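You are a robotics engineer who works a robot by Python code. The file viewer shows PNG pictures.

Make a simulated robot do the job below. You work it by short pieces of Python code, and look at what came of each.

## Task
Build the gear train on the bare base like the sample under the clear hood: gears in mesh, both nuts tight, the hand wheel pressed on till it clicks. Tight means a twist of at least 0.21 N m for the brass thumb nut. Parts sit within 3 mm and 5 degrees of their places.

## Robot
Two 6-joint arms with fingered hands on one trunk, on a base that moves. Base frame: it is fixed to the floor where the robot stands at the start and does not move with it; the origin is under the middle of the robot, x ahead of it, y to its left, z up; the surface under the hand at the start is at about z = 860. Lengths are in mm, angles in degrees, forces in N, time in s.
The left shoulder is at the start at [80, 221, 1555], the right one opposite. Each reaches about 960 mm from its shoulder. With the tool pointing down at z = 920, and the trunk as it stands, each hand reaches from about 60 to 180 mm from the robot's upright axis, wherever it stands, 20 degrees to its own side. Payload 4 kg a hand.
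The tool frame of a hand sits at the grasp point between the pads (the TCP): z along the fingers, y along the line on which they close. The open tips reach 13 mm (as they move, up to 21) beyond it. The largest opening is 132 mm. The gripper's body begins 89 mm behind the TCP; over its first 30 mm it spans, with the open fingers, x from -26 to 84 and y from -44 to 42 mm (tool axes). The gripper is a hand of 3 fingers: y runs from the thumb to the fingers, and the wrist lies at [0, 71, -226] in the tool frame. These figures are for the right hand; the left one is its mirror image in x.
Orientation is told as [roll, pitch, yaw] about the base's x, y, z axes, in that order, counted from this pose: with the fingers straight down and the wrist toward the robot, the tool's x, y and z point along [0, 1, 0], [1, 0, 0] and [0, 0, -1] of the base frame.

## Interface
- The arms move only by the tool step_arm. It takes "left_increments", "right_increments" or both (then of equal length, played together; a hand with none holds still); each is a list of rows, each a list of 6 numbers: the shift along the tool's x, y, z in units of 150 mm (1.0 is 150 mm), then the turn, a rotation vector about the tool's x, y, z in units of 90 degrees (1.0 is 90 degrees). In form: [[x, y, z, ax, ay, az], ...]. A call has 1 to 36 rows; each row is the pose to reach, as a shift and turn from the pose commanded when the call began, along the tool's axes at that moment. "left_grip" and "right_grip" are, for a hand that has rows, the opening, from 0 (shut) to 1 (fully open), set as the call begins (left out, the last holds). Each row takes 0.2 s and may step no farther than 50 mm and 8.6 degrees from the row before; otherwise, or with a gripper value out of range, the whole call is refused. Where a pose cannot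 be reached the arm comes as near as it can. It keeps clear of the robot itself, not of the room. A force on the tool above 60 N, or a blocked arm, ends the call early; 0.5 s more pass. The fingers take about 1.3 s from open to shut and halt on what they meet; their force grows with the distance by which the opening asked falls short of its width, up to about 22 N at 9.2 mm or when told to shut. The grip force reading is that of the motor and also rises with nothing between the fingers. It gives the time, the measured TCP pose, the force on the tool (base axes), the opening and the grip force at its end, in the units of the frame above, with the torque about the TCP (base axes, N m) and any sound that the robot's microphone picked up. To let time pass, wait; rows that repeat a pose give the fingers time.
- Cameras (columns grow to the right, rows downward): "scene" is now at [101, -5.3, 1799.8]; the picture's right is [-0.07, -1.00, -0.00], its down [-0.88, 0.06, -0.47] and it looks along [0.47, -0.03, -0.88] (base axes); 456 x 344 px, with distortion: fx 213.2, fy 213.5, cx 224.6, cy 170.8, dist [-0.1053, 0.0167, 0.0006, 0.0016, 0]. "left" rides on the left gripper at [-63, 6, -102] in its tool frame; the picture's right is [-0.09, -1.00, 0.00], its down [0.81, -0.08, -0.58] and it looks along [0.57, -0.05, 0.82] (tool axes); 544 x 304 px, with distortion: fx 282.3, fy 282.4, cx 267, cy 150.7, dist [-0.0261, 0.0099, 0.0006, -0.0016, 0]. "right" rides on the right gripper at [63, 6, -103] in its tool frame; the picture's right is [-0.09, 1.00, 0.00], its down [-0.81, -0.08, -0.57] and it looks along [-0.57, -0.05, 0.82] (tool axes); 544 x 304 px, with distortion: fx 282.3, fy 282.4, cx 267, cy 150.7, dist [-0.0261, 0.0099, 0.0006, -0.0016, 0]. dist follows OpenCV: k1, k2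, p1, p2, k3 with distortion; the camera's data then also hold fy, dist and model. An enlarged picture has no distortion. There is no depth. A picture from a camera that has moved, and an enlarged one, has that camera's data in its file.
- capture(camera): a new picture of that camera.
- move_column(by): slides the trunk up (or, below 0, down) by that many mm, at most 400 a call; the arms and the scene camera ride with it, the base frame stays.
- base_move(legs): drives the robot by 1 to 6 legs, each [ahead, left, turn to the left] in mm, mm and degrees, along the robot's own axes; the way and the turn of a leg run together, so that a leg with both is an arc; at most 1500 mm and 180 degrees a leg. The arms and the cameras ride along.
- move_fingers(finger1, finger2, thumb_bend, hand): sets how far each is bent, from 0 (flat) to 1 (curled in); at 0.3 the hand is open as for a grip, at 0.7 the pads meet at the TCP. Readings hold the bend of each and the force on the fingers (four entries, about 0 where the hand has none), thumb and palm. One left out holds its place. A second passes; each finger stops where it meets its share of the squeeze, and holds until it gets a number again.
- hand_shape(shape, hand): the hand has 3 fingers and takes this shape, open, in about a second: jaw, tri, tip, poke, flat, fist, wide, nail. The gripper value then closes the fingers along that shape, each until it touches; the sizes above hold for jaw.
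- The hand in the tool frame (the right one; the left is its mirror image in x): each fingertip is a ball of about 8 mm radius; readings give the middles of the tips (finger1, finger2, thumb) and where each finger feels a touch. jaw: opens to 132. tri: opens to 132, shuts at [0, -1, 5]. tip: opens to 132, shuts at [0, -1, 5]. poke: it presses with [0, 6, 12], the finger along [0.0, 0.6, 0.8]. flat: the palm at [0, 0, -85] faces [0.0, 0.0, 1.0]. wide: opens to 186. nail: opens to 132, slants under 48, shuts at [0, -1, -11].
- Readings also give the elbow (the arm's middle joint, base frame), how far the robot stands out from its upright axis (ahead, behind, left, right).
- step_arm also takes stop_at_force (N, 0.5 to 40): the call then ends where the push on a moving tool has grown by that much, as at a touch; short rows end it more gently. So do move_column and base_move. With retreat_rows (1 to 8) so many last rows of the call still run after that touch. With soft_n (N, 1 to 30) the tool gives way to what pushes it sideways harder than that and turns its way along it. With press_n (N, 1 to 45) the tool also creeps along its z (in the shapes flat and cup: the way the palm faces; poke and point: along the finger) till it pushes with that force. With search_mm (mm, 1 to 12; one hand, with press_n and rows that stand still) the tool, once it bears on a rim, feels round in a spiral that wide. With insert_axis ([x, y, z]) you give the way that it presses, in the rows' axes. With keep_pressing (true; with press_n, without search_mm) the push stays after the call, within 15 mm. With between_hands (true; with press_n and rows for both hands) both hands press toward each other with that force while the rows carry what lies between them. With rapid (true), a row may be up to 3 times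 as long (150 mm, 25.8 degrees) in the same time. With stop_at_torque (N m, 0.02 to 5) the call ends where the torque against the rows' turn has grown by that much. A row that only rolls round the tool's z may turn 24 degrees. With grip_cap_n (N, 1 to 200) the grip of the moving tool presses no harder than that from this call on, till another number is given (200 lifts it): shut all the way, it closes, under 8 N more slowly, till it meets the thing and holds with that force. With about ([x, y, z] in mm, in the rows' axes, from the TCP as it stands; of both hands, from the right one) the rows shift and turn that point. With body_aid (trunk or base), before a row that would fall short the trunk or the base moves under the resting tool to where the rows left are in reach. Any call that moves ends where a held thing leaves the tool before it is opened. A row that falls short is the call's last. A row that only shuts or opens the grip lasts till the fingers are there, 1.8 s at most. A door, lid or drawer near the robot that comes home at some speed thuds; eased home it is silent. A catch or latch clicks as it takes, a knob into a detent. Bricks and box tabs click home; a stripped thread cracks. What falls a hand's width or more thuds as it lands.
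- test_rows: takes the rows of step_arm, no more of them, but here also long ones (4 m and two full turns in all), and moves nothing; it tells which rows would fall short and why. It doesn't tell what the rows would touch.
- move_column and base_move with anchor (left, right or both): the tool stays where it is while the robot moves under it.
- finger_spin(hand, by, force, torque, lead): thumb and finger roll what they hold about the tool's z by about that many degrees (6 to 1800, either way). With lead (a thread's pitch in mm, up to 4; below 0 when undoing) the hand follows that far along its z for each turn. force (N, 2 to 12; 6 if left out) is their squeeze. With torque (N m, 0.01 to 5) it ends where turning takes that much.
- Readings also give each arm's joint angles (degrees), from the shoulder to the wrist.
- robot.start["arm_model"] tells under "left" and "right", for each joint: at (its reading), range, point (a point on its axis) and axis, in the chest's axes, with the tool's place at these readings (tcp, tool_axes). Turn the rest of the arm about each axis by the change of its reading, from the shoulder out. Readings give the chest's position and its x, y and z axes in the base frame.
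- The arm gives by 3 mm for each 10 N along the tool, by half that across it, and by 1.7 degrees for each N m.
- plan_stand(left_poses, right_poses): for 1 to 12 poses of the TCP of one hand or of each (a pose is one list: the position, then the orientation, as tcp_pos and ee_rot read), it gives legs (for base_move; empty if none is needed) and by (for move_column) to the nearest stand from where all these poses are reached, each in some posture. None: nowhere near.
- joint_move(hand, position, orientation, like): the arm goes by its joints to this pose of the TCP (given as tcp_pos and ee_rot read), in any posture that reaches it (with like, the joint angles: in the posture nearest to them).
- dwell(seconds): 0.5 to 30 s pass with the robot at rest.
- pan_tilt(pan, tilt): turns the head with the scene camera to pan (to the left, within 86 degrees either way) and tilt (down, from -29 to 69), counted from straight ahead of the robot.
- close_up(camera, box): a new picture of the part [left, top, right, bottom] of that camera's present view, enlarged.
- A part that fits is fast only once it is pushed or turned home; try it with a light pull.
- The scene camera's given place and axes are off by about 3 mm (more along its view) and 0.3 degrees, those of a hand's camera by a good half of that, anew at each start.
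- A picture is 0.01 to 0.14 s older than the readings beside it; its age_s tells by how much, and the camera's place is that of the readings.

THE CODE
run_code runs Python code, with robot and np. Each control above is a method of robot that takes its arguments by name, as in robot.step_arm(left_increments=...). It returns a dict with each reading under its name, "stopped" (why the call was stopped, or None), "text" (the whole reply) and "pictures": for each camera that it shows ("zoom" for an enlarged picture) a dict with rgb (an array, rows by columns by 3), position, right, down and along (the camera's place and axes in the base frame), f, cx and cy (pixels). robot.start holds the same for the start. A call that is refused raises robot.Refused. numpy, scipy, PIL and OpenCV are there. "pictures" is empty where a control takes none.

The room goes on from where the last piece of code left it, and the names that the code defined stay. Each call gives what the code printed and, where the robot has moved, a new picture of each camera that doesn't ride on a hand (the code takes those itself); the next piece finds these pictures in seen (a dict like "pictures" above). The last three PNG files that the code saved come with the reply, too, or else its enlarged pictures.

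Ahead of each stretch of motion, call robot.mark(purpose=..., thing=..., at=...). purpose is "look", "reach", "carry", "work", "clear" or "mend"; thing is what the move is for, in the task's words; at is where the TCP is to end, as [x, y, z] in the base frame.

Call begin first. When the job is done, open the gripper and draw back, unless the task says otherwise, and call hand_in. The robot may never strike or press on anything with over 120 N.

Request:
begin()

```text
The code runs in /workdir/runs/start0.
time_s: 0.0
left_tcp_pos: [602.2, 220.7, 940.2]
left_ee_rot: [0.0, 0.1, 0.0]
left_contact_force: [0.8, 0.4, 1.2]
left_ft_torque: [0.02, 0.0, 0.02]
left_grip_width: 131.8
left_grasp_force: 0.1
left_shape: jaw
left_bend: [0.3, 0.3, 0.3]
left_finger forces: [0.0, 0.0, 0.0, 0.0, 0.0, 0.1]
left_fingertips: [[-11.9, 74.4, 5.5], [11.6, 74.0, 5.4], [0.1, -75.3, 3.8]]
left_joint angles: [0.0, 39.1, 0.0, 36.9, 0.0, -115.9, 0.0]
left_elbow: [345.8, 224.7, 1289.6]
right_tcp_pos: [569.0, -398.7, 941.9]
right_ee_rot: [0.1, 0.2, 0.0]
right_contact_force: [-1.0, 0.5, -0.4]
right_ft_torque: [0.0, 0.0, -0.01]
right_grip_width: 131.8
right_grasp_force: 0.0
right_shape: jaw
right_bend: [0.3, 0.3, 0.3]
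right_finger forces: [0.0, 0.1, 0.1, 0.1, 0.1, 0.0]
right_fingertips: [[12.4, 74.3, 4.8], [-12.2, 73.9, 4.2], [0.0, -75.0, 4.3]]
right_joint angles: [17.8, 37.2, 0.0, 40.7, -12.5, -115.8, -19.3]
right_elbow: [322.9, -301.3, 1280.7]
trunk travel left (down, up): [-808.0, 32.0]
robot x, y, heading: [-4.0, -3.5, -0.1]
stands out: [727.0, 290.0, 292.0, 449.0]
chest position: [5.5, -1.1, 1555.7]
chest axes: [[1.0, 0.0, -0.0035], [0.0, 1.0, 0.0005], [0.0035, -0.0005, 1.0]]
head pan, tilt: [-4.0, 61.6]
at 0 s; pictures: scene
```

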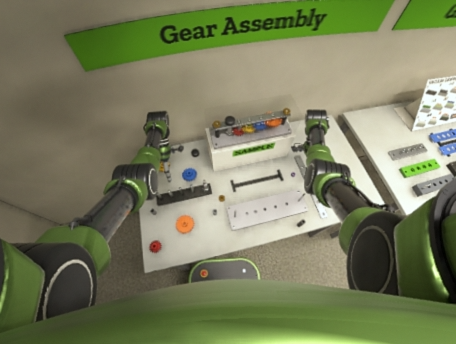

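```python
from PIL import Image
import numpy as np, json
print(robot.start.keys())
for k,v in robot.start.items():
    if k not in('pictures','text'): print(k, v)
def save(p,name,scale=1):
    im=Image.fromarray(np.array(p['rgb']).astype(np.uint8))
    if scale!=1: im=im.resize((int(im.width*scale),int(im.height*scale)),Image.LANCZOS)
    im.save(name)
r=robot.close_up(camera='scene',box=[130,95,340,275])
print(r['pictures'].keys())
z=r['pictures']['zoom']
print({k:v for k,v in z.items() if k!='rgb'}, z['rgb'].shape)
r=robot.close_up(camera='scene',box=[200,100,300,175])
r=robot.close_up(camera='scene',box=[140,140,230,220])
```

```text
dict_keys(['stopped', 'text', 'time_s', 'left_tcp_pos', 'left_ee_rot', 'left_contact_force', 'left_ft_torque', 'left_grip_width', 'left_grasp_force', 'left_shape', 'left_bend', 'left_finger forces', 'left_fingertips', 'left_joint angles', 'left_elbow', 'right_tcp_pos', 'right_ee_rot', 'right_contact_force', 'right_ft_torque', 'right_grip_width', 'right_grasp_force', 'right_shape', 'right_bend', 'right_finger forces', 'right_fingertips', 'right_joint angles', 'right_elbow', 'trunk travel left (down, up)', 'robot x, y, heading', 'stands out', 'chest position', 'chest axes', 'head pan, tilt', 'pictures', 'arm_model'])
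stopped None
time_s 0.0
left_tcp_pos [602.2, 220.7, 940.2]
left_ee_rot [0.0, 0.1, 0.0]
left_contact_force [0.8, 0.4, 1.2]
left_ft_torque [0.02, 0.0, 0.02]
left_grip_width 131.8
left_grasp_force 0.1
left_shape jaw
left_bend [0.3, 0.3, 0.3]
left_finger forces [0.0, 0.0, 0.0, 0.0, 0.0, 0.1]
left_fingertips [[-11.9, 74.4, 5.5], [11.6, 74.0, 5.4], [0.1, -75.3, 3.8]]
left_joint angles [0.0, 39.1, 0.0, 36.9, 0.0, -115.9, 0.0]
left_elbow [345.8, 224.7, 1289.6]
right_tcp_pos [569.0, -398.7, 941.9]
right_ee_rot [0.1, 0.2, 0.0]
right_contact_force [-1.0, 0.5, -0.4]
right_ft_torque [0.0, 0.0, -0.01]
right_grip_width 131.8
right_grasp_force 0.0
right_shape jaw
right_bend [0.3, 0.3, 0.3]
right_finger forces [0.0, 0.1, 0.1, 0.1, 0.1, 0.0]
right_fingertips [[12.4, 74.3, 4.8], [-12.2, 73.9, 4.2], [0.0, -75.0, 4.3]]
right_joint angles [17.8, 37.2, 0.0, 40.7, -12.5, -115.8, -19.3]
right_elbow [322.9, -301.3, 1280.7]
trunk travel left (down, up) [-808.0, 32.0]
robot x, y, heading [-4.0, -3.5, -0.1]
stands out [727.0, 290.0, 292.0, 449.0]
chest position [5.5, -1.1, 1555.7]
chest axes [[1.0, 0.0, -0.0035], [0.0, 1.0, 0.0005], [0.0035, -0.0005, 1.0]]
head pan, tilt [-4.0, 61.6]
arm_model {'left': {'at': [0.0, 39.11, 0.0, 36.87, 0.0, -115.92, 0.0], 'range': [[-107.0, 107.0], [-66.0, 124.0], [0.0, 0.0], [2.0, 147.0], [-164.0, 164.0], [-115.0, 115.0], [-172.0, 172.0]], 'point': [[74.2, 221.6, 103.9], [74.6, 221.6, 0.3], [145.8, 221.6, -86.7], [341.5, 221.5, -265.8], [438.7, 221.4, -328.8], [664.6, 221.4, -384.3], [619.8, 221.4, -438.1]], 'axis': [[-0.0035, 0.0005, 1.0], [0.0, -1.0, 0.0005], [0.0, 0.0, 0.0], [0.0, -1.0, 0.0005], [-0.9711, 0.0001, 0.2388], [0.0, -1.0, 0.0004], [0.6392, 0.0003, 0.7691]], 'slides': [False, False, False, False, False, False, False], 'tcp': [594.9, 221.3, -610.2], 'tool_axes':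 [[0.0, 1.0, -0.0004], [1.0, 0.0, 0.0047], [0.0047, -0.0004, -1.0]]}, 'right': {'at': [17.76, 37.2, 0.0, 40.65, -12.54, -115.81, -19.34], 'range': [[-107.0, 107.0], [-66.0, 124.0], [0.0, 0.0], [2.0, 147.0], [-164.0, 164.0], [-115.0, 115.0], [-172.0, 172.0]], 'point': [[74.2, -220.0, 104.1], [74.6, -220.1, 0.5], [139.7, -240.9, -88.9], [320.2, -298.6, -274.3], [414.7, -328.8, -334.1], [631.4, -398.2, -382.2], [586.7, -398.2, -436.1]], 'axis': [[0.0035, -0.0005, -1.0], [-0.3051, -0.9523, -0.0006], [0.0, 0.0, 0.0], [-0.3051, -0.9523, -0.0006], [0.9317, -0.2983, -0.207], [-0.255, -0.9434, 0.2119], [-0.6383, -0.0004, -0.7698]], 'slides': [False, False, False, False, False, False, False], 'tcp': [562.0, -398.3, -608.3], 'tool_axes': [[0.0001, 1.0, -0.0005], [1.0, -0.0001, 0.0058], [0.0058, -0.0005, -1.0]]}}
dict_keys(['zoom'])
{'position': array([ 101. ,   -5.3, 1799.8]), 'right': array([-6.920e-02, -9.976e-01, -3.000e-04]), 'down': array([-0.8793,  0.0611, -0.4724]), 'along': array([ 0.4712, -0.0325, -0.8814]), 'f': 390.9, 'cx': 207.4, 'cy': 145.1, 'age_s': 0.083} (347, 456, 3)
at 0 s; pictures: 002_zoom.png, 003_zoom.png, 004_zoom.png
```

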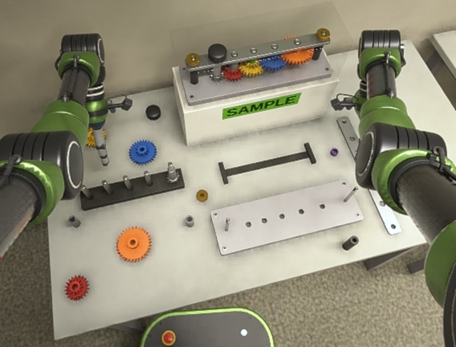

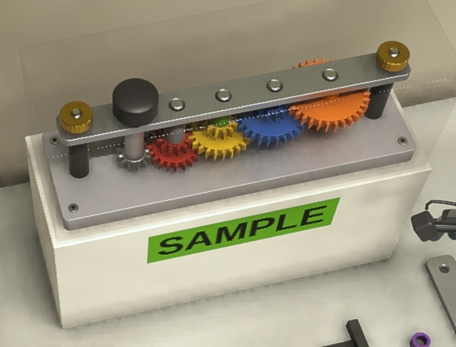

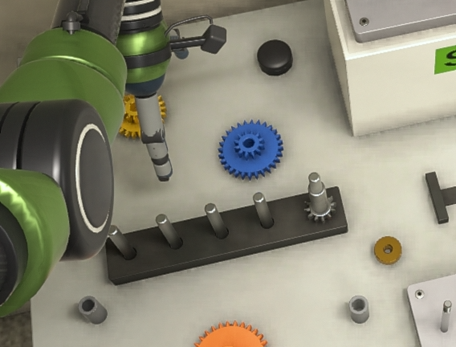

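```python
Z={}
def zoom(name,box,cam='scene',scale=2):
    r=robot.close_up(camera=cam,box=box); z=r['pictures']['zoom']; Z[name]=z; save(z,name+'.png',scale); return z
zoom('s1',[205,103,255,141]); zoom('s2',[245,100,295,138]); zoom('b',[222,170,312,238])
```

```text
at 0 s; pictures: s1.png, s2.png, b.png
```

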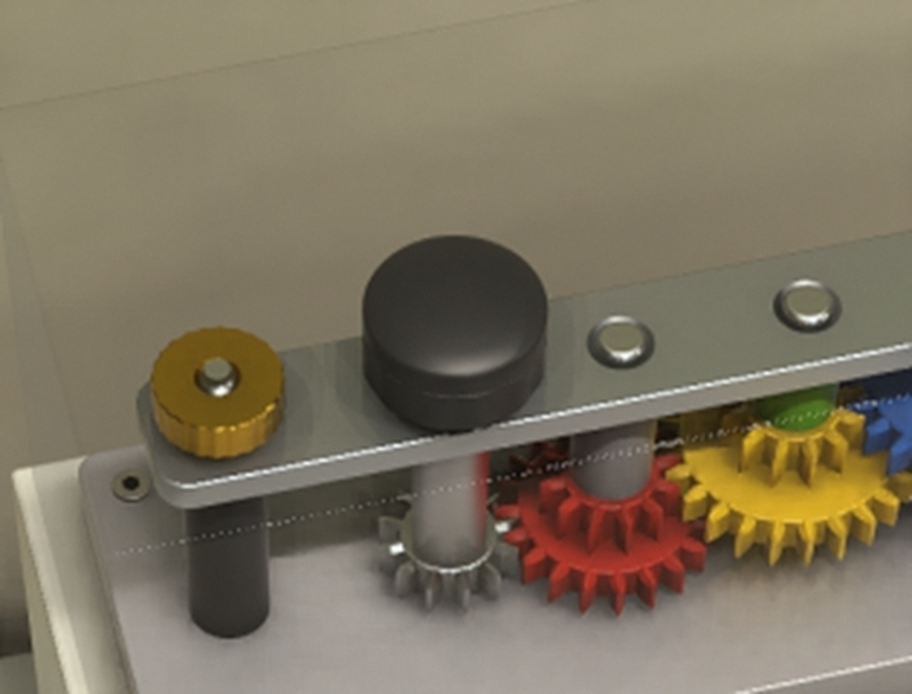

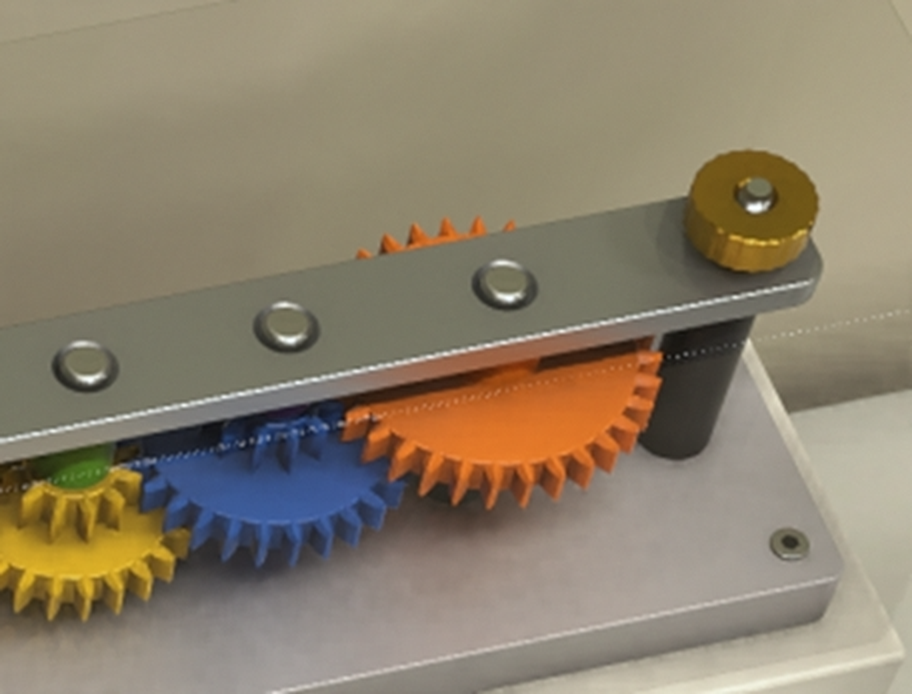

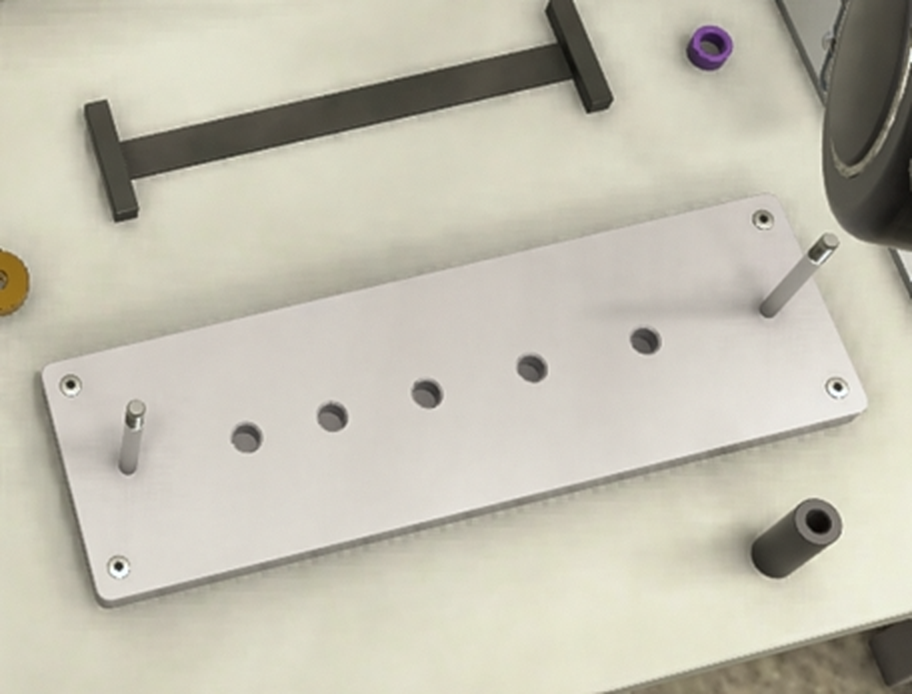

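```python
zoom('rack',[150,165,226,222]); zoom('lf',[140,203,216,260]); zoom('rt',[270,140,346,220])
```

```text
at 0 s; pictures: rack.png, lf.png, rt.png
```

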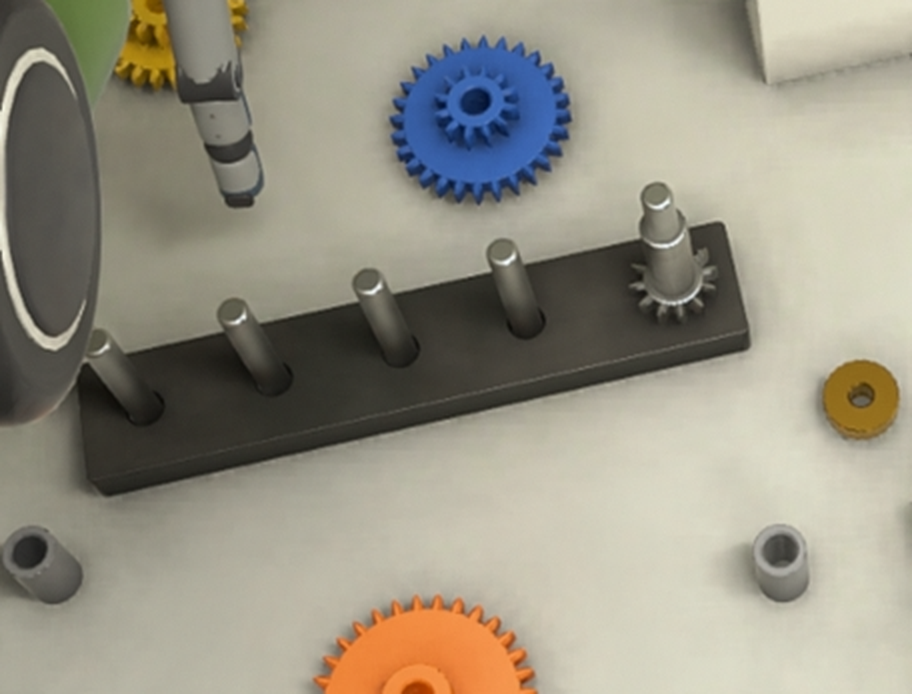

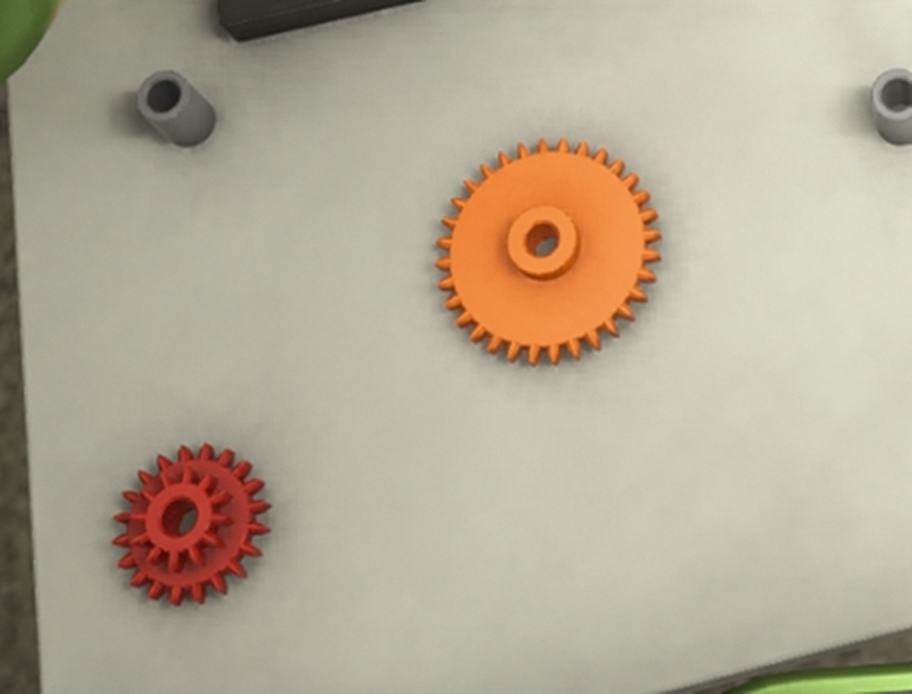

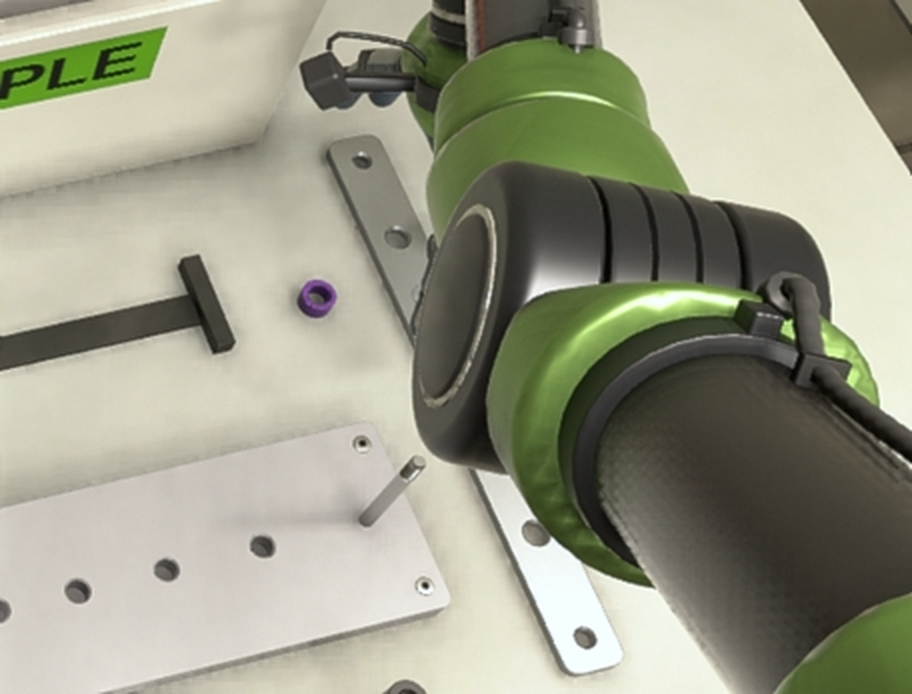

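```python
L0=robot.capture(camera='left')['pictures']['left']; R0=robot.capture(camera='right')['pictures']['right']; S0=robot.capture(camera='scene')['pictures']['scene']
save(L0,'L0.png',2); save(R0,'R0.png',2); save(S0,'S0.png',2.5)
for p in (L0,R0,S0): print({k:v for k,v in p.items() if k!='rgb'})
```

```text
{'position': array([ 608.3,  157.1, 1043.4]), 'right': array([-0.9957, -0.0927,  0.0029]), 'down': array([-0.0741,  0.8148,  0.5749]), 'along': array([-0.0556,  0.5723, -0.8182]), 'f': 282.3, 'cx': 267.0, 'cy': 150.7, 'fy': 282.4, 'dist': array([-0.0261,  0.0099,  0.0006, -0.0016,  0.    ]), 'model': 'radial', 'age_s': 0.077}
{'position': array([ 574.9, -336.7, 1046.7]), 'right': array([ 9.958e-01, -9.200e-02, -9.000e-04]), 'down': array([-0.0747, -0.8151,  0.5744]), 'along': array([-0.0535, -0.572 , -0.8186]), 'f': 282.3, 'cx': 267.0, 'cy': 150.7, 'fy': 282.4, 'dist': array([-0.0261,  0.0099,  0.0006, -0.0016,  0.    ]), 'model': 'radial', 'age_s': 0.084}
{'position': array([ 101. ,   -5.3, 1799.8]), 'right': array([-6.920e-02, -9.976e-01, -3.000e-04]), 'down': array([-0.8793,  0.0611, -0.4724]), 'along': array([ 0.4712, -0.0325, -0.8814]), 'f': 213.2, 'cx': 224.6, 'cy': 170.8, 'fy': 213.5, 'dist': array([-0.1053,  0.0167,  0.0006,  0.0016,  0.    ]), 'model': 'radial', 'age_s': 0.083}
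at 0 s; pictures: L0.png, R0.png, S0.png
```

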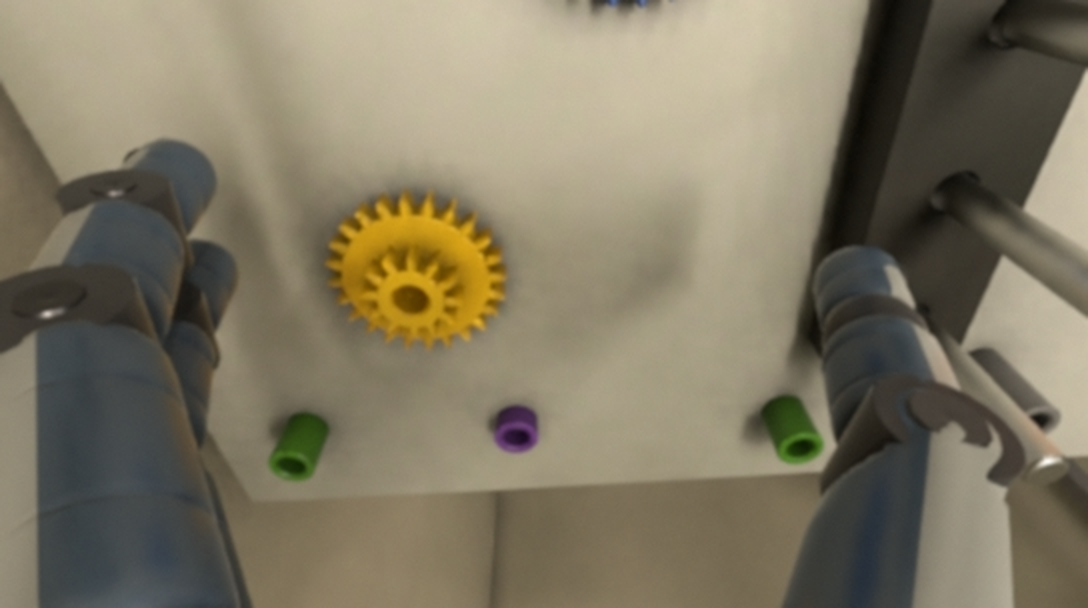

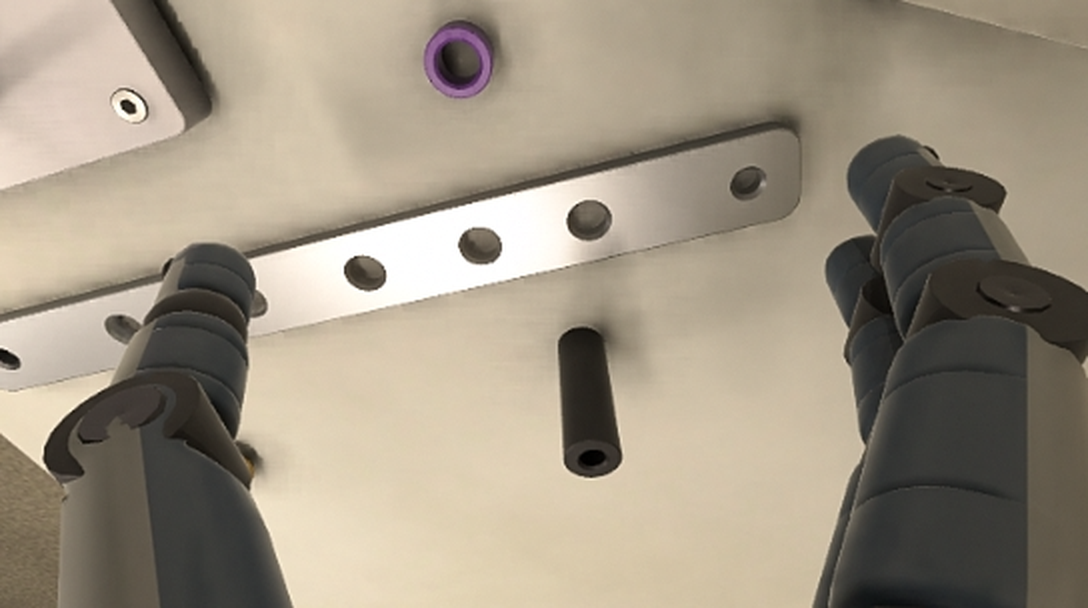

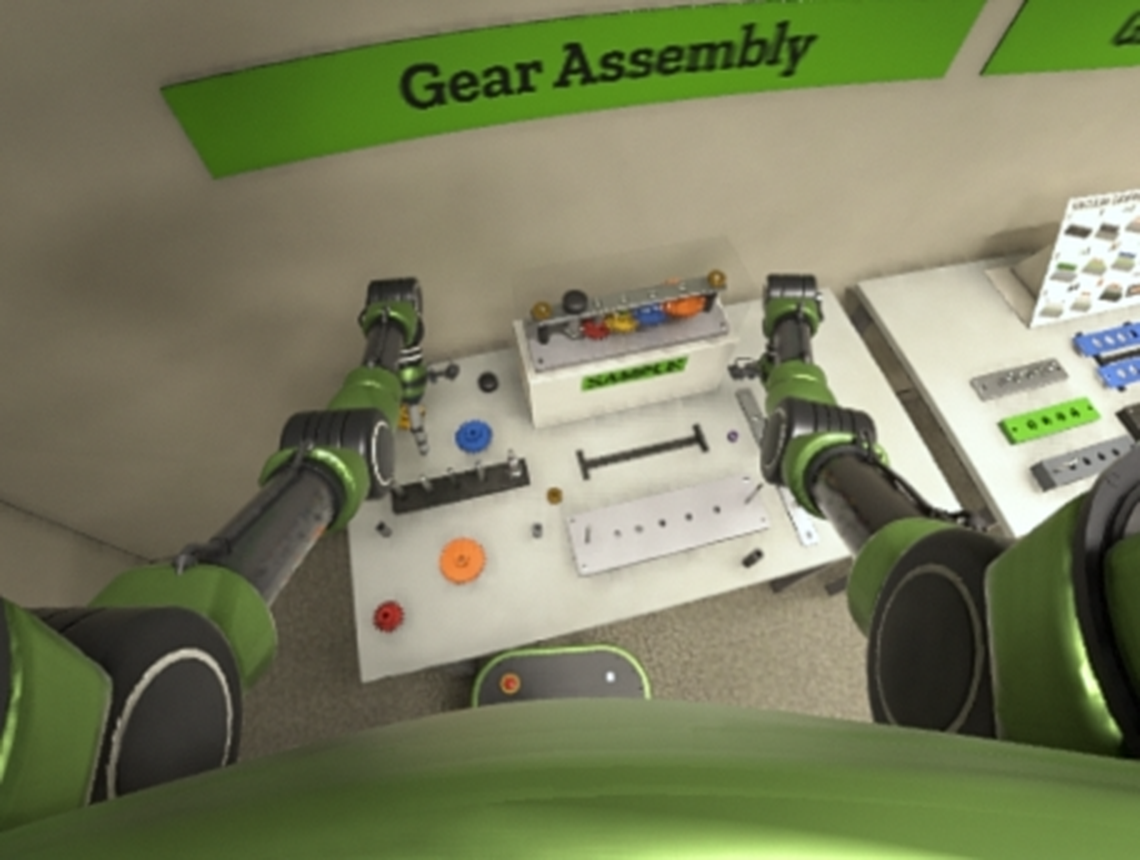

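```python
import time, cv2
from scipy.spatial.transform import Rotation as Rot
np.set_printoptions(precision=2,suppress=True,linewidth=160)
def ray(p,u,v):
    if p.get('dist') is not None:
        K=np.array([[p['f'],0,p['cx']],[0,p.get('fy',p['f']),p['cy']],[0,0,1.]])
        x,y=cv2.undistortPoints(np.array([[[u,v]]],float),K,np.array(p['dist'],float))[0,0]
    else: x,y=(u-p['cx'])/p['f'],(v-p['cy'])/p['f']
    d=x*np.array(p['right'])+y*np.array(p['down'])+np.array(p['along']); return np.array(p['position'],float),d/np.linalg.norm(d)
def un(u,s): return (u+0.5)/s-0.5
def onz(p,u,v,z,s=2):
    o,d=ray(p,un(u,s),un(v,s)); return o+d*(z-o[2])/d[2]
def proj(p,X,s=1):
    X=np.atleast_2d(np.array(X,float))-p['position']
    c=np.stack([X@p['right'],X@p['down'],X@p['along']],1)
    K=np.array([[p['f'],0,p['cx']],[0,p.get('fy',p['f']),p['cy']],[0,0,1.]])
    d=np.array(p['dist'],float) if p.get('dist') is not None else np.zeros(5)
    uv=cv2.projectPoints(c,np.zeros(3),np.zeros(3),K,d)[0][:,0]
    return (uv+0.5)*s-0.5
def tri(obs):
    A=np.zeros((3,3));b=np.zeros(3);rs=[]
    for p,u,v,s in obs:
        o,d=ray(p,un(u,s),un(v,s));M=np.eye(3)-np.outer(d,d);A+=M;b+=M@o;rs.append((o,M))
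    X=np.linalg.solve(A,b);return X,[float(np.linalg.norm(M@(X-o))) for o,M in rs]
print('purple',tri([(Z['b'],709,44,2),(R0,459,61,2)]))
print('screw',tri([(Z['b'],762,218,2),(R0,129,105,2)]))
print('bridge hole',tri([(Z['rt'],362,159,2),(R0,748,183,2)]))
print('bridge hole',tri([(Z['rt'],397,236,2),(R0,589,220,2)]))
print('shaft top',tri([(Z['rack'],98,343,2),(L0,1047,467,2)]))
print('yellow',tri([(Z['rack'],152,8,2),(L0,410,298,2)]))
print('grey',tri([(Z['rack'],29,549,2),(L0,1040,417,2)]))
for n,uv in dict(h1=(246,437),h2=(332,416),h3=(427,393),h4=(531,368),h5=(645,340),sL=(128,469),sR=(767,313),c1=(70,385),c2=(118,567),c3=(762,218),c4=(837,387)).items():
    print(n,onz(Z['b'],*uv,872))
print(Z['b']['rgb'].shape)
```

```text
purple (array([ 550.49, -370.49,  881.89]), [1.2905166868703621, 1.2905166868704476])
screw (array([ 456.26, -372.72,  886.  ]), [1.7368200617464353, 1.7368200617464866])
bridge hole (array([ 629.8 , -409.29,  897.26]), [3.262831542434378, 3.2628315424342547])
bridge hole (array([ 585.12, -424.91,  881.26]), [3.025004095032726, 3.0250040950327794])
shaft top (array([465.06, 260.86, 950.95]), [0.5581030634172472, 0.5581030634171905])
yellow (array([640.03, 268.37, 889.12]), [1.234027310429843, 1.2340273104302046])
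grey (array([405.63, 294.07, 899.57]), [1.17709052546368, 1.177090525463823])
h1 [ 372.83 -123.32  872.  ]
h2 [ 379.81 -163.34  872.  ]
h3 [ 387.51 -207.97  872.  ]
h4 [ 395.95 -257.37  872.  ]
h5 [ 405.59 -312.24  872.  ]
sL [361.91 -68.91 872.  ]
sR [ 414.63 -371.43  872.  ]
c1 [402.54 -46.1  872.  ]
c2 [318.8  -60.54 872.  ]
c3 [ 461.64 -380.22  872.  ]
c4 [ 377.36 -394.91  872.  ]
(347, 456, 3)
at 0 s; pictures: none, as the robot has not moved
```

```python
from scipy.optimize import least_squares
AM=robot.start['arm_model']
R0m=np.array([[0,1,0],[1,0,0],[0,0,-1.]]).T  # columns: tool x,y,z in base
def Rrpy(rpy): return Rot.from_euler('xyz',rpy,degrees=True).as_matrix()@R0m
def rpyR(R): return Rot.from_matrix(R@R0m.T).as_euler('xyz',degrees=True)
def fk(hand,q,chest=None,pts=False):
    m=AM[hand];R=np.eye(3);t=np.zeros(3);P=[]
    for i in range(7):
        a=np.array(m['axis'][i]);p=np.array(m['point'][i]);P.append(R@p+t)
        if np.linalg.norm(a)<0.5: continue
        Ri=Rot.from_rotvec(a/np.linalg.norm(a)*np.radians(q[i]-m['at'][i])).as_matrix()
        t=R@(p-Ri@p)+t;R=R@Ri
    C=np.array(robot.start['chest axes']).T; c=np.array(robot.start['chest position'] if chest is None else chest)
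    pos=C@(R@np.array(m['tcp'])+t)+c; Rt=C@R@np.array(m['tool_axes']).T
    if pts: return pos,Rt,[C@p+c for p in P]
    return pos,Rt
for h in('left','right'): print(fk(h,robot.start[h+'_joint angles'])[0],robot.start[h+'_tcp_pos'])
idx=[0,1,3,4,5,6]
def ik(hand,pos,R,q0,chest=None):
    rg=np.array(AM[hand]['range'])[idx]
    def f(x):
        q=np.zeros(7);q[idx]=x;p,Rt=fk(hand,q,chest)
        return np.r_[p-pos,Rot.from_matrix(Rt@R.T).as_rotvec()*300]
    x0=np.clip(np.array(q0,float)[idx],rg[:,0]+.1,rg[:,1]-.1)
    s=least_squares(f,x0,bounds=(rg[:,0],rg[:,1]),max_nfev=60)
    q=np.zeros(7);q[idx]=s.x;return q,np.linalg.norm(s.fun)
def iks(hand,pos,rpy,chest=None):
    out=[]
    for q5,q6,q7 in [(0,-80,0),(0,-60,120),(0,-60,-120),(120,70,0),(-120,70,0),(60,-60,120),(-60,-60,-120)]:
        q,e=ik(hand,np.array(pos,float),Rrpy(rpy),[0,40,0,60,q5,q6,q7],chest)
        if e<4 and not any(np.abs(q-o).max()<5 for o in out): out.append(q)
    return out
t=time.time()
for hand,pos in [('left',[390,-200,930]),('right',[390,-200,930]),('left',[500,150,930])]:
    print(hand,pos)
    for yaw in range(-170,181,30):
        print(yaw,[np.round(q[idx]).astype(int).tolist() for q in iks(hand,pos,[0,0,yaw])])
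print(time.time()-t)
```

```text
[598.42 220.51 943.55] [602.2, 220.7, 940.2]
[ 565.61 -399.44  945.43] [569.0, -398.7, 941.9]
left [390, -200, 930]
-170 [[-61, 19, 68, -39, -75, -103], [-61, 19, 68, 141, 75, 77]]
-140 [[-61, 26, 57, -39, -92, -77], [-61, 26, 58, 141, 92, 103]]
-110 [[-60, 33, 45, -31, -104, -51], [-60, 33, 45, 149, 104, 129]]
-80 [[-57, 40, 32, -16, -109, -24], [-57, 40, 33, 164, 110, 156]]
-50 [[-53, 43, 26, 2, -110, 3]]
-20 [[-50, 39, 35, 20, -109, 30]]
10 [[-47, 31, 48, 33, -102, 57], [-47, 31, 48, -147, 102, -123]]
40 [[-46, 24, 60, 40, -88, 83], [-46, 24, 60, -140, 88, -97]]
70 [[-47, 17, 70, 37, -71, 109], [-47, 17, 70, -143, 71, -71]]
100 [[-50, 13, 77, 23, -56, 142], [-50, 13, 77, -157, 56, -38]]
130 []
160 [[-58, 13, 76, -28, -59, -133], [-58, 13, 76, 152, 59, 47]]
right [390, -200, 930]
-170 [[-2, -21, 112, 7, -51, 170]]
-140 [[5, -19, 110, 31, -64, 127], [5, -19, 110, -149, 64, -53]]
-110 [[9, -14, 106, 39, -84, 100], [9, -14, 106, -141, 84, -80]]
-80 [[9, -8, 101, 39, -104, 77], [9, -8, 101, -141, 104, -103]]
-50 []
-20 []
10 []
40 []
70 [[-15, -5, 98, -35, -113, -64], [-15, -5, 98, 145, 113, 116]]
100 [[-17, -11, 103, -40, -96, -86], [-17, -11, 103, 140, 96, 94]]
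130 [[-16, -16, 108, -37, -76, -110], [-16, -16, 108, 143, 76, 70]]
160 [[-11, -20, 111, -23, -57, -143], [-11, -20, 111, 157, 57, 37]]
left [500, 150, 930]
-170 [[-13, -3, 96, -18, -56, -152], [-13, -3, 96, 162, 56, 28]]
-140 [[-18, 0, 92, -35, -72, -117], [-18, 0, 92, 145, 72, 63]]
-110 [[-19, 6, 85, -40, -90, -91], [-19, 6, 85, 140, 90, 89]]
-80 [[-18, 12, 78, -36, -107, -68], [-18, 12, 78, 144, 107, 112]]
-50 []
-20 []
10 []
40 []
70 [[-1, 10, 80, 38, -102, 75], [-1, 10, 80, -142, 102, -105]]
100 [[0, 4, 87, 39, -85, 99], [0, 4, 87, -141, 85, -81]]
130 [[-3, -1, 93, 31, -66, 126], [-2, -1, 93, -149, 66, -54]]
160 [[-7, -4, 96, 10, -54, 164]]
14.476698160171509
at 0 s; pictures: none, as the robot has not moved
```

```python
zoom('Lz1',[120,80,300,260],'left'); zoom('Lz2',[360,150,544,260],'left'); zoom('Rz1',[170,0,420,250],'right')
for n in('Lz1','Lz2','Rz1'): print({k:v for k,v in Z[n].items() if k!='rgb'},Z[n]['rgb'].shape)
```

```text
{'position': array([ 608.3,  157.1, 1043.4]), 'right': array([-1.  , -0.09,  0.  ]), 'down': array([-0.07,  0.81,  0.57]), 'along': array([-0.06,  0.57, -0.82]), 'f': 478.8, 'cx': 369.2, 'cy': 120.6, 'age_s': 0.077} (307, 544, 3)
{'position': array([ 608.3,  157.1, 1043.4]), 'right': array([-1.  , -0.09,  0.  ]), 'down': array([-0.07,  0.81,  0.57]), 'along': array([-0.06,  0.57, -0.82]), 'f': 773.1, 'cx': -240.3, 'cy': 2.5, 'age_s': 0.077} (307, 544, 3)
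{'position': array([ 574.9, -336.7, 1046.7]), 'right': array([ 1.  , -0.09, -0.  ]), 'down': array([-0.07, -0.82,  0.57]), 'along': array([-0.05, -0.57, -0.82]), 'f': 342.5, 'cx': 236.8, 'cy': 185.4, 'age_s': 0.084} (307, 544, 3)
at 0 s; pictures: Lz1.png, Lz2.png, Rz1.png
```

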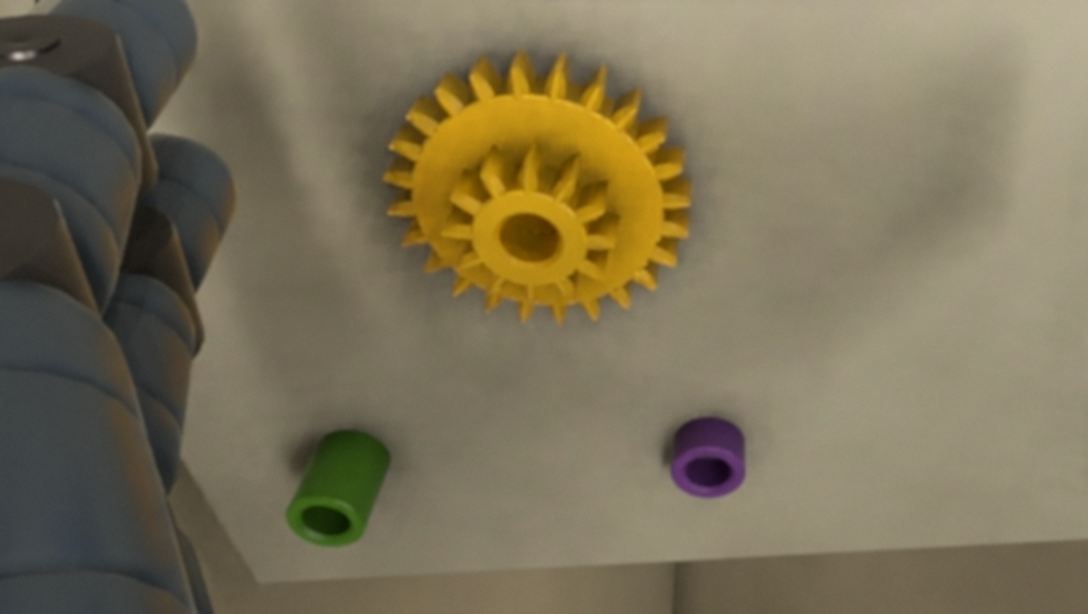

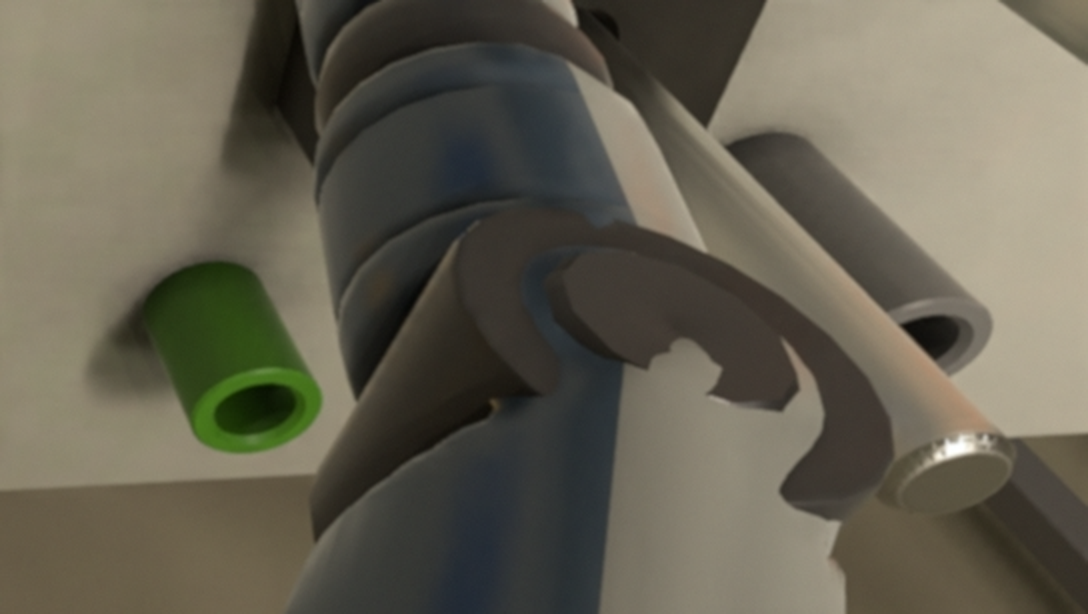

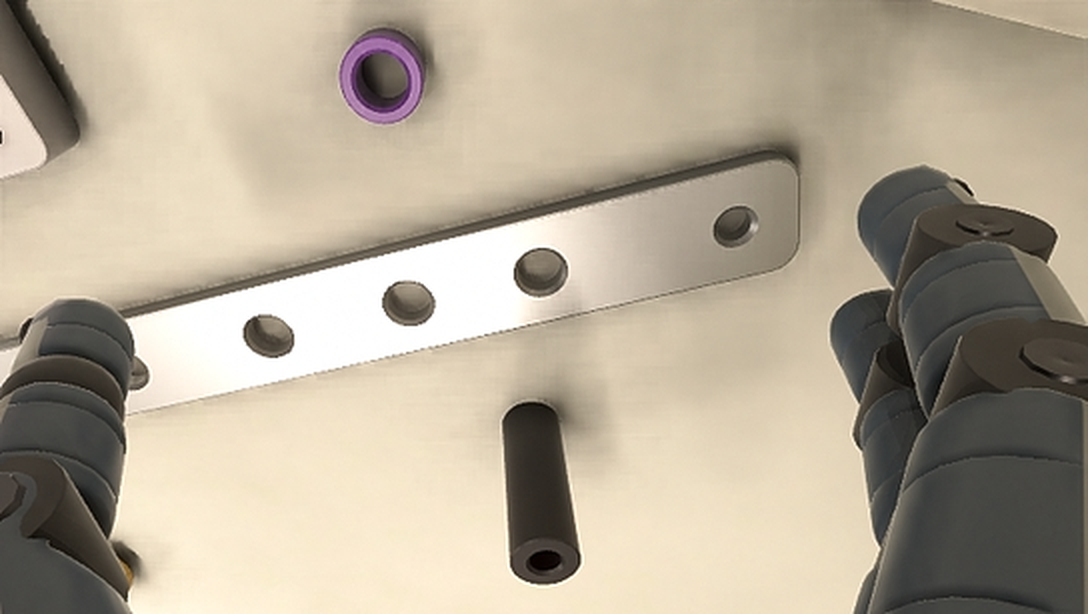

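```python
def height(p,bot,top,z0,s=2):
    B=onz(p,*bot,z0,s); o,d=ray(p,un(top[0],s),un(top[1],s))
    t=np.dot(B[:2]-o[:2],d[:2])/np.dot(d[:2],d[:2]); T=o+d*t
    return B,T,T[2]-z0
def dia(p,a,b,z,s=2): return np.linalg.norm(onz(p,*a,z,s)-onz(p,*b,z,s))
zt=866
print('green A',height(Z['Lz1'],(351,459),(326,518),zt),dia(Z['Lz1'],(288,516),(365,520),zt+25),dia(Z['Lz1'],(301,518),(351,520),zt+25))
print('purple L',height(Z['Lz1'],(709,445),(708,471),zt),dia(Z['Lz1'],(671,470),(745,470),zt+12),dia(Z['Lz1'],(685,470),(732,470),zt+12))
print('green B',height(Z['Lz2'],(203,305),(256,409),zt),dia(Z['Lz2'],(192,415),(320,402),zt+25))
print('standoff',height(Z['Rz1'],(530,421),(545,560),zt),dia(Z['Rz1'],(510,560),(580,560),zt+55),dia(Z['Rz1'],(528,560),(562,560),zt+55))
print('standoff2',height(Z['b'],(775,553),(818,521),zt))
print('stud R',height(Z['b'],(767,313),(828,241),880),'stud L',height(Z['b'],(128,469),(136,407),880))
print('grey',height(Z['rack'],(781,575),(779,547),zt),height(Z['rack'],(56,578),(29,549),zt))
print('shaft dia',dia(Z['Lz2'],(881,490),(1015,452),951))
print('yellow od',dia(Z['Lz1'],(384,178),(692,200),zt+10),'small',dia(Z['Lz1'],(441,233),(616,242),zt+24),'bore',dia(Z['Lz1'],(499,235),(561,239),zt+24))
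print('bridge holes',[onz(Z['Rz1'],*uv,zt+6) for uv in[(735,226),(540,272),(409,303),(268,336)]],dia(Z['Rz1'],(514,272),(567,272),zt+6),dia(Z['Rz1'],(713,226),(757,226),zt+6))
print('bridge far',[onz(Z['rt'],*uv,zt+6) for uv in[(362,159),(397,236),(536,533),(584,637)]])
print('bridge R0',[onz(R0,*uv,zt+6) for uv in[(748,183),(589,220),(480,245),(365,272),(122,328),(6,358)]])
print('bridge width',dia(Z['Rz1'],(530,208),(555,327),zt+6))
zoom('s3',[218,112,252,138],scale=2); zoom('s4',[250,108,284,134],scale=2); zoom('rack2',[185,170,225,200])
```

```text
green A (array([693.51, 361.75, 866.  ]), array([693.41, 361.79, 885.52]), np.float64(19.521177529522333)) 18.411409307288334 12.004239217674181
purple L (array([598.05, 347.73, 866.  ]), array([598.1 , 347.74, 874.98]), np.float64(8.975665376003462)) 18.760156473112314 11.915287293476815
green B (array([480.11, 330.38, 866.  ]), array([479.97, 330.28, 887.52]), np.float64(21.524160273049347)) 18.383471281041466
standoff (array([ 580.1 , -485.22,  866.  ]), array([ 580.24, -485.22,  925.01]), np.float64(59.00783402787238)) 19.447009631868248 9.44569035763366
standoff2 (array([ 306.22, -351.07,  866.  ]), array([ 305.77, -351.34,  922.26]), np.float64(56.25995324789142))
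stud R (array([ 411.92, -368.27,  880.  ]), array([ 412.7 , -367.6 ,  966.23]), np.float64(86.231793881577)) stud L (array([359.66, -68.36, 880.  ]), array([359.79, -67.83, 969.4 ]), np.float64(89.39907778358872))
grey (array([387.32,  19.15, 866.  ]), array([387.37,  18.48, 900.55]), np.float64(34.54627610855664)) (array([405.31, 295.11, 866.  ]), array([405.65, 294.76, 901.02]), np.float64(35.02113616874601))
shaft dia 11.03357908599945
yellow od 62.86373628842168 small 33.90697403756375 bore 11.999053887319787
bridge holes [array([ 638.34, -417.32,  872.  ]), array([ 585.19, -426.32,  872.  ]), array([ 546.84, -432.85,  872.  ]), array([ 502.94, -440.19,  872.  ])] 14.985449160833513 11.924097358611862
bridge far [array([ 645.58, -424.27,  872.  ]), array([ 591.04, -432.48,  872.  ]), array([ 402.44, -463.05,  872.  ]), array([ 343.59, -472.24,  872.  ])]
bridge R0 [array([ 638.32, -417.36,  872.  ]), array([ 585.29, -426.27,  872.  ]), array([ 546.58, -432.57,  872.  ]), array([ 503.12, -439.83,  872.  ]), array([ 400.47, -456.35,  872.  ]), array([ 344.36, -466.86,  872.  ])]
bridge width 38.23068140599171
at 0 s; pictures: s3.png, s4.png, rack2.png
```

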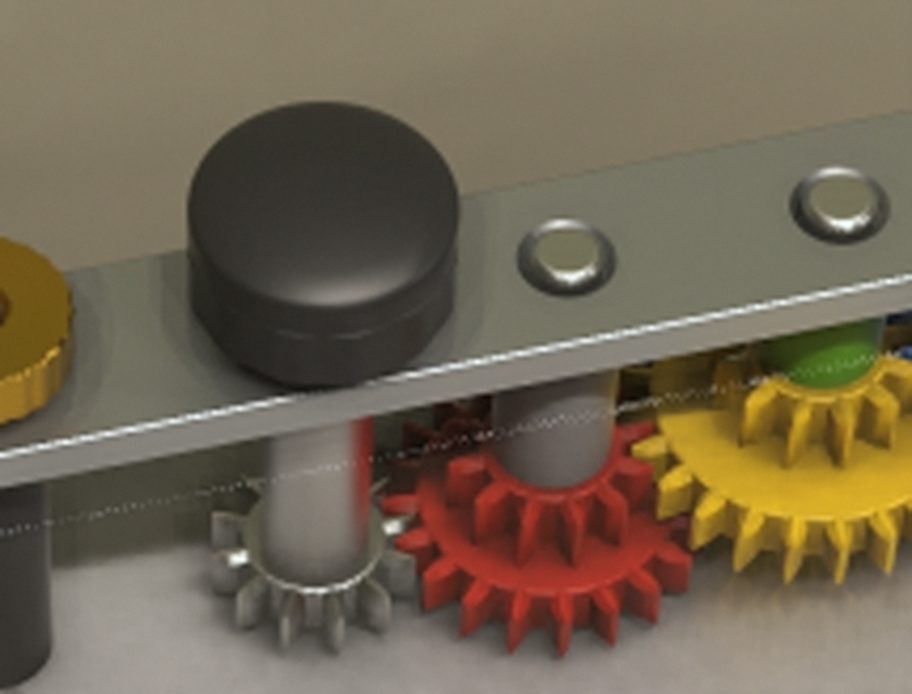

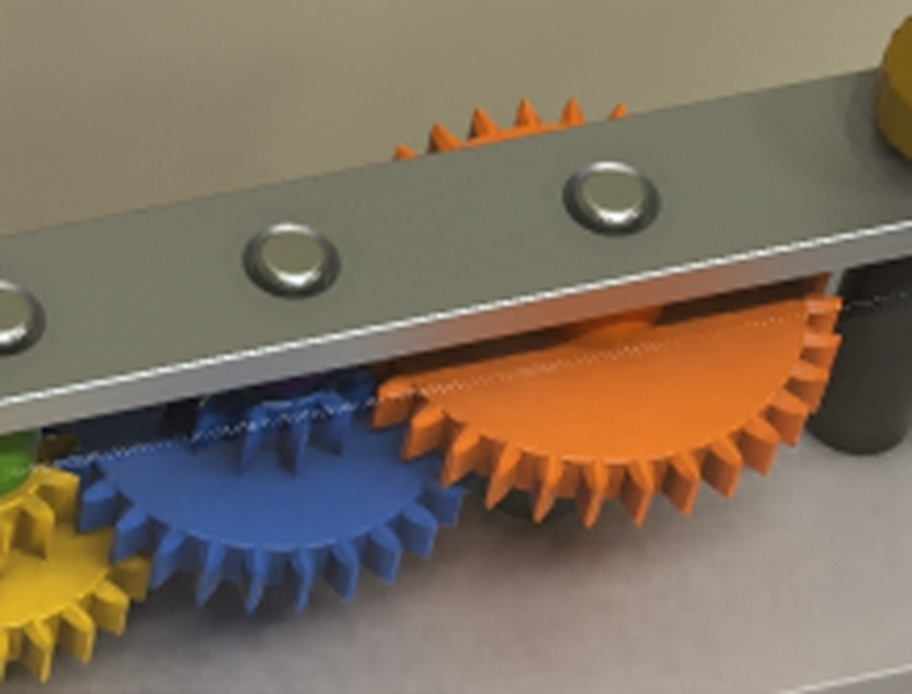

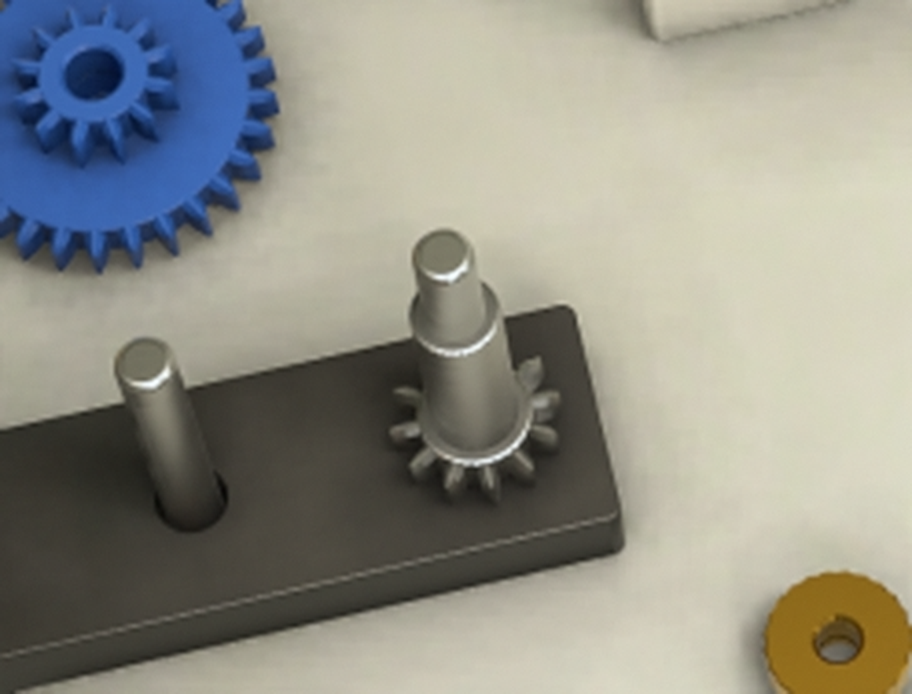

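```python
zt=864
zoom('knob',[180,138,212,162],scale=2)
P={}
for i,uv in enumerate([(502,251),(368,281),(233,311),(98,343)]): P['shaft%d'%(i+1)]=onz(Z['rack'],*uv,948)
print('drive',height(Z['rack2'],(473,420),(443,252),893))
print('drive collar',height(Z['rack2'],(473,420),(455,316),893))
for uvb,uvt in [((526,322),(502,251)),((400,350),(368,281)),((272,379),(233,311)),((144,407),(98,343))]: print('shaft',height(Z['rack'],uvb,uvt,882))
P['drive']=onz(Z['rack2'],443,252,970)
P['blue']=onz(Z['rack'],476,100,zt+24);P['orange']=onz(Z['lf'],541,239,zt+24);P['red']=onz(Z['lf'],179,516,zt+24)
P['yellow']=onz(Z['Lz1'],530,237,zt+24)
P['greyA']=onz(Z['rack'],779,547,zt+36);P['greyB']=onz(Z['rack'],29,549,zt+36)
P['greenA']=onz(Z['Lz1'],326,518,zt+22);P['greenB']=onz(Z['Lz2'],256,409,zt+22);P['purpleL']=onz(Z['Lz1'],708,471,zt+10)
P['purpleR']=onz(R0,459,61,zt+10);P['so1']=onz(Z['Rz1'],545,560,zt+58);P['so2']=onz(Z['b'],818,521,zt+58)
P['nutL']=onz(Z['rack'],861,396,zt+12)
P['knob']=onz(S0,488,380,zt+20,2.5)
for n,uv in dict(h1=(246,437),h2=(332,416),h3=(427,393),h4=(531,368),h5=(645,340),sL=(128,469),sR=(767,313)).items(): P[n]=onz(Z['b'],*uv,880)
for k,v in P.items(): print(k,v)
print('nutR approx',onz(R0,235,468,zt+10))
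print('box corners',onz(S0,533,428,zt,2.5),onz(Z['rt'],262,142,zt), height(S0,(533,428),(524,376),zt,2.5))
print('table corners',onz(S0,362,682,zt,2.5),onz(Z['Lz1'],258,582,zt))
```

```text
drive (array([500.34,  55.16, 893.  ]), array([500.42,  54.6 , 972.27]), np.float64(79.27352798767652))
drive collar (array([500.34,  55.16, 893.  ]), array([500.4 ,  54.7 , 943.38]), np.float64(50.38389348287751))
shaft (array([491.57, 114.2 , 882.  ]), array([491.57, 114.2 , 950.21]), np.float64(68.21453077023853))
shaft (array([483.14, 163.49, 882.  ]), array([483.15, 163.47, 949.63]), np.float64(67.63316008245454))
shaft (array([474.43, 212.99, 882.  ]), array([474.71, 212.5 , 949.33]), np.float64(67.3341289917762))
shaft (array([466.24, 261.95, 882.  ]), array([466.5 , 261.58, 946.9 ]), np.float64(64.90455811602897))
shaft1 [492.59 114.51 948.  ]
shaft2 [483.88 163.79 948.  ]
shaft3 [475.3  212.85 948.  ]
shaft4 [466.03 261.24 948.  ]
drive [501.52  54.77 970.  ]
blue [588.85 133.92 888.  ]
orange [344.13 153.75 888.  ]
red [254.59 279.3  888.  ]
yellow [638.93 268.41 888.  ]
greyA [387.55  18.49 900.  ]
greyB [406.   295.11 900.  ]
greenA [693.16 361.17 886.  ]
greenB [478.71 331.97 886.  ]
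purpleL [598.04 348.84 874.  ]
purpleR [ 549.76 -370.79  874.  ]
so1 [ 580.37 -488.89  922.  ]
so2 [ 305.83 -351.44  922.  ]
nutL [453.78 -15.74 876.  ]
knob [712.11 105.51 884.  ]
h1 [ 370.48 -122.31  880.  ]
h2 [ 377.41 -161.97  880.  ]
h3 [ 385.04 -206.23  880.  ]
h4 [ 393.4 -255.2  880. ]
h5 [ 402.97 -309.6   880.  ]
sL [359.66 -68.36 880.  ]
sR [ 411.92 -368.27  880.  ]
nutR approx [ 413.31 -540.23  874.  ]
box corners [604.76  18.38 864.  ] [ 666.74 -369.03  864.  ] (array([604.76,  18.38, 864.  ]), array([ 604.4 ,   24.56, 1050.9 ]), np.float64(186.89895842466558))
table corners [153.18 320.94 864.  ] [730.19 421.94 864.  ]
at 0 s; pictures: knob.png
```

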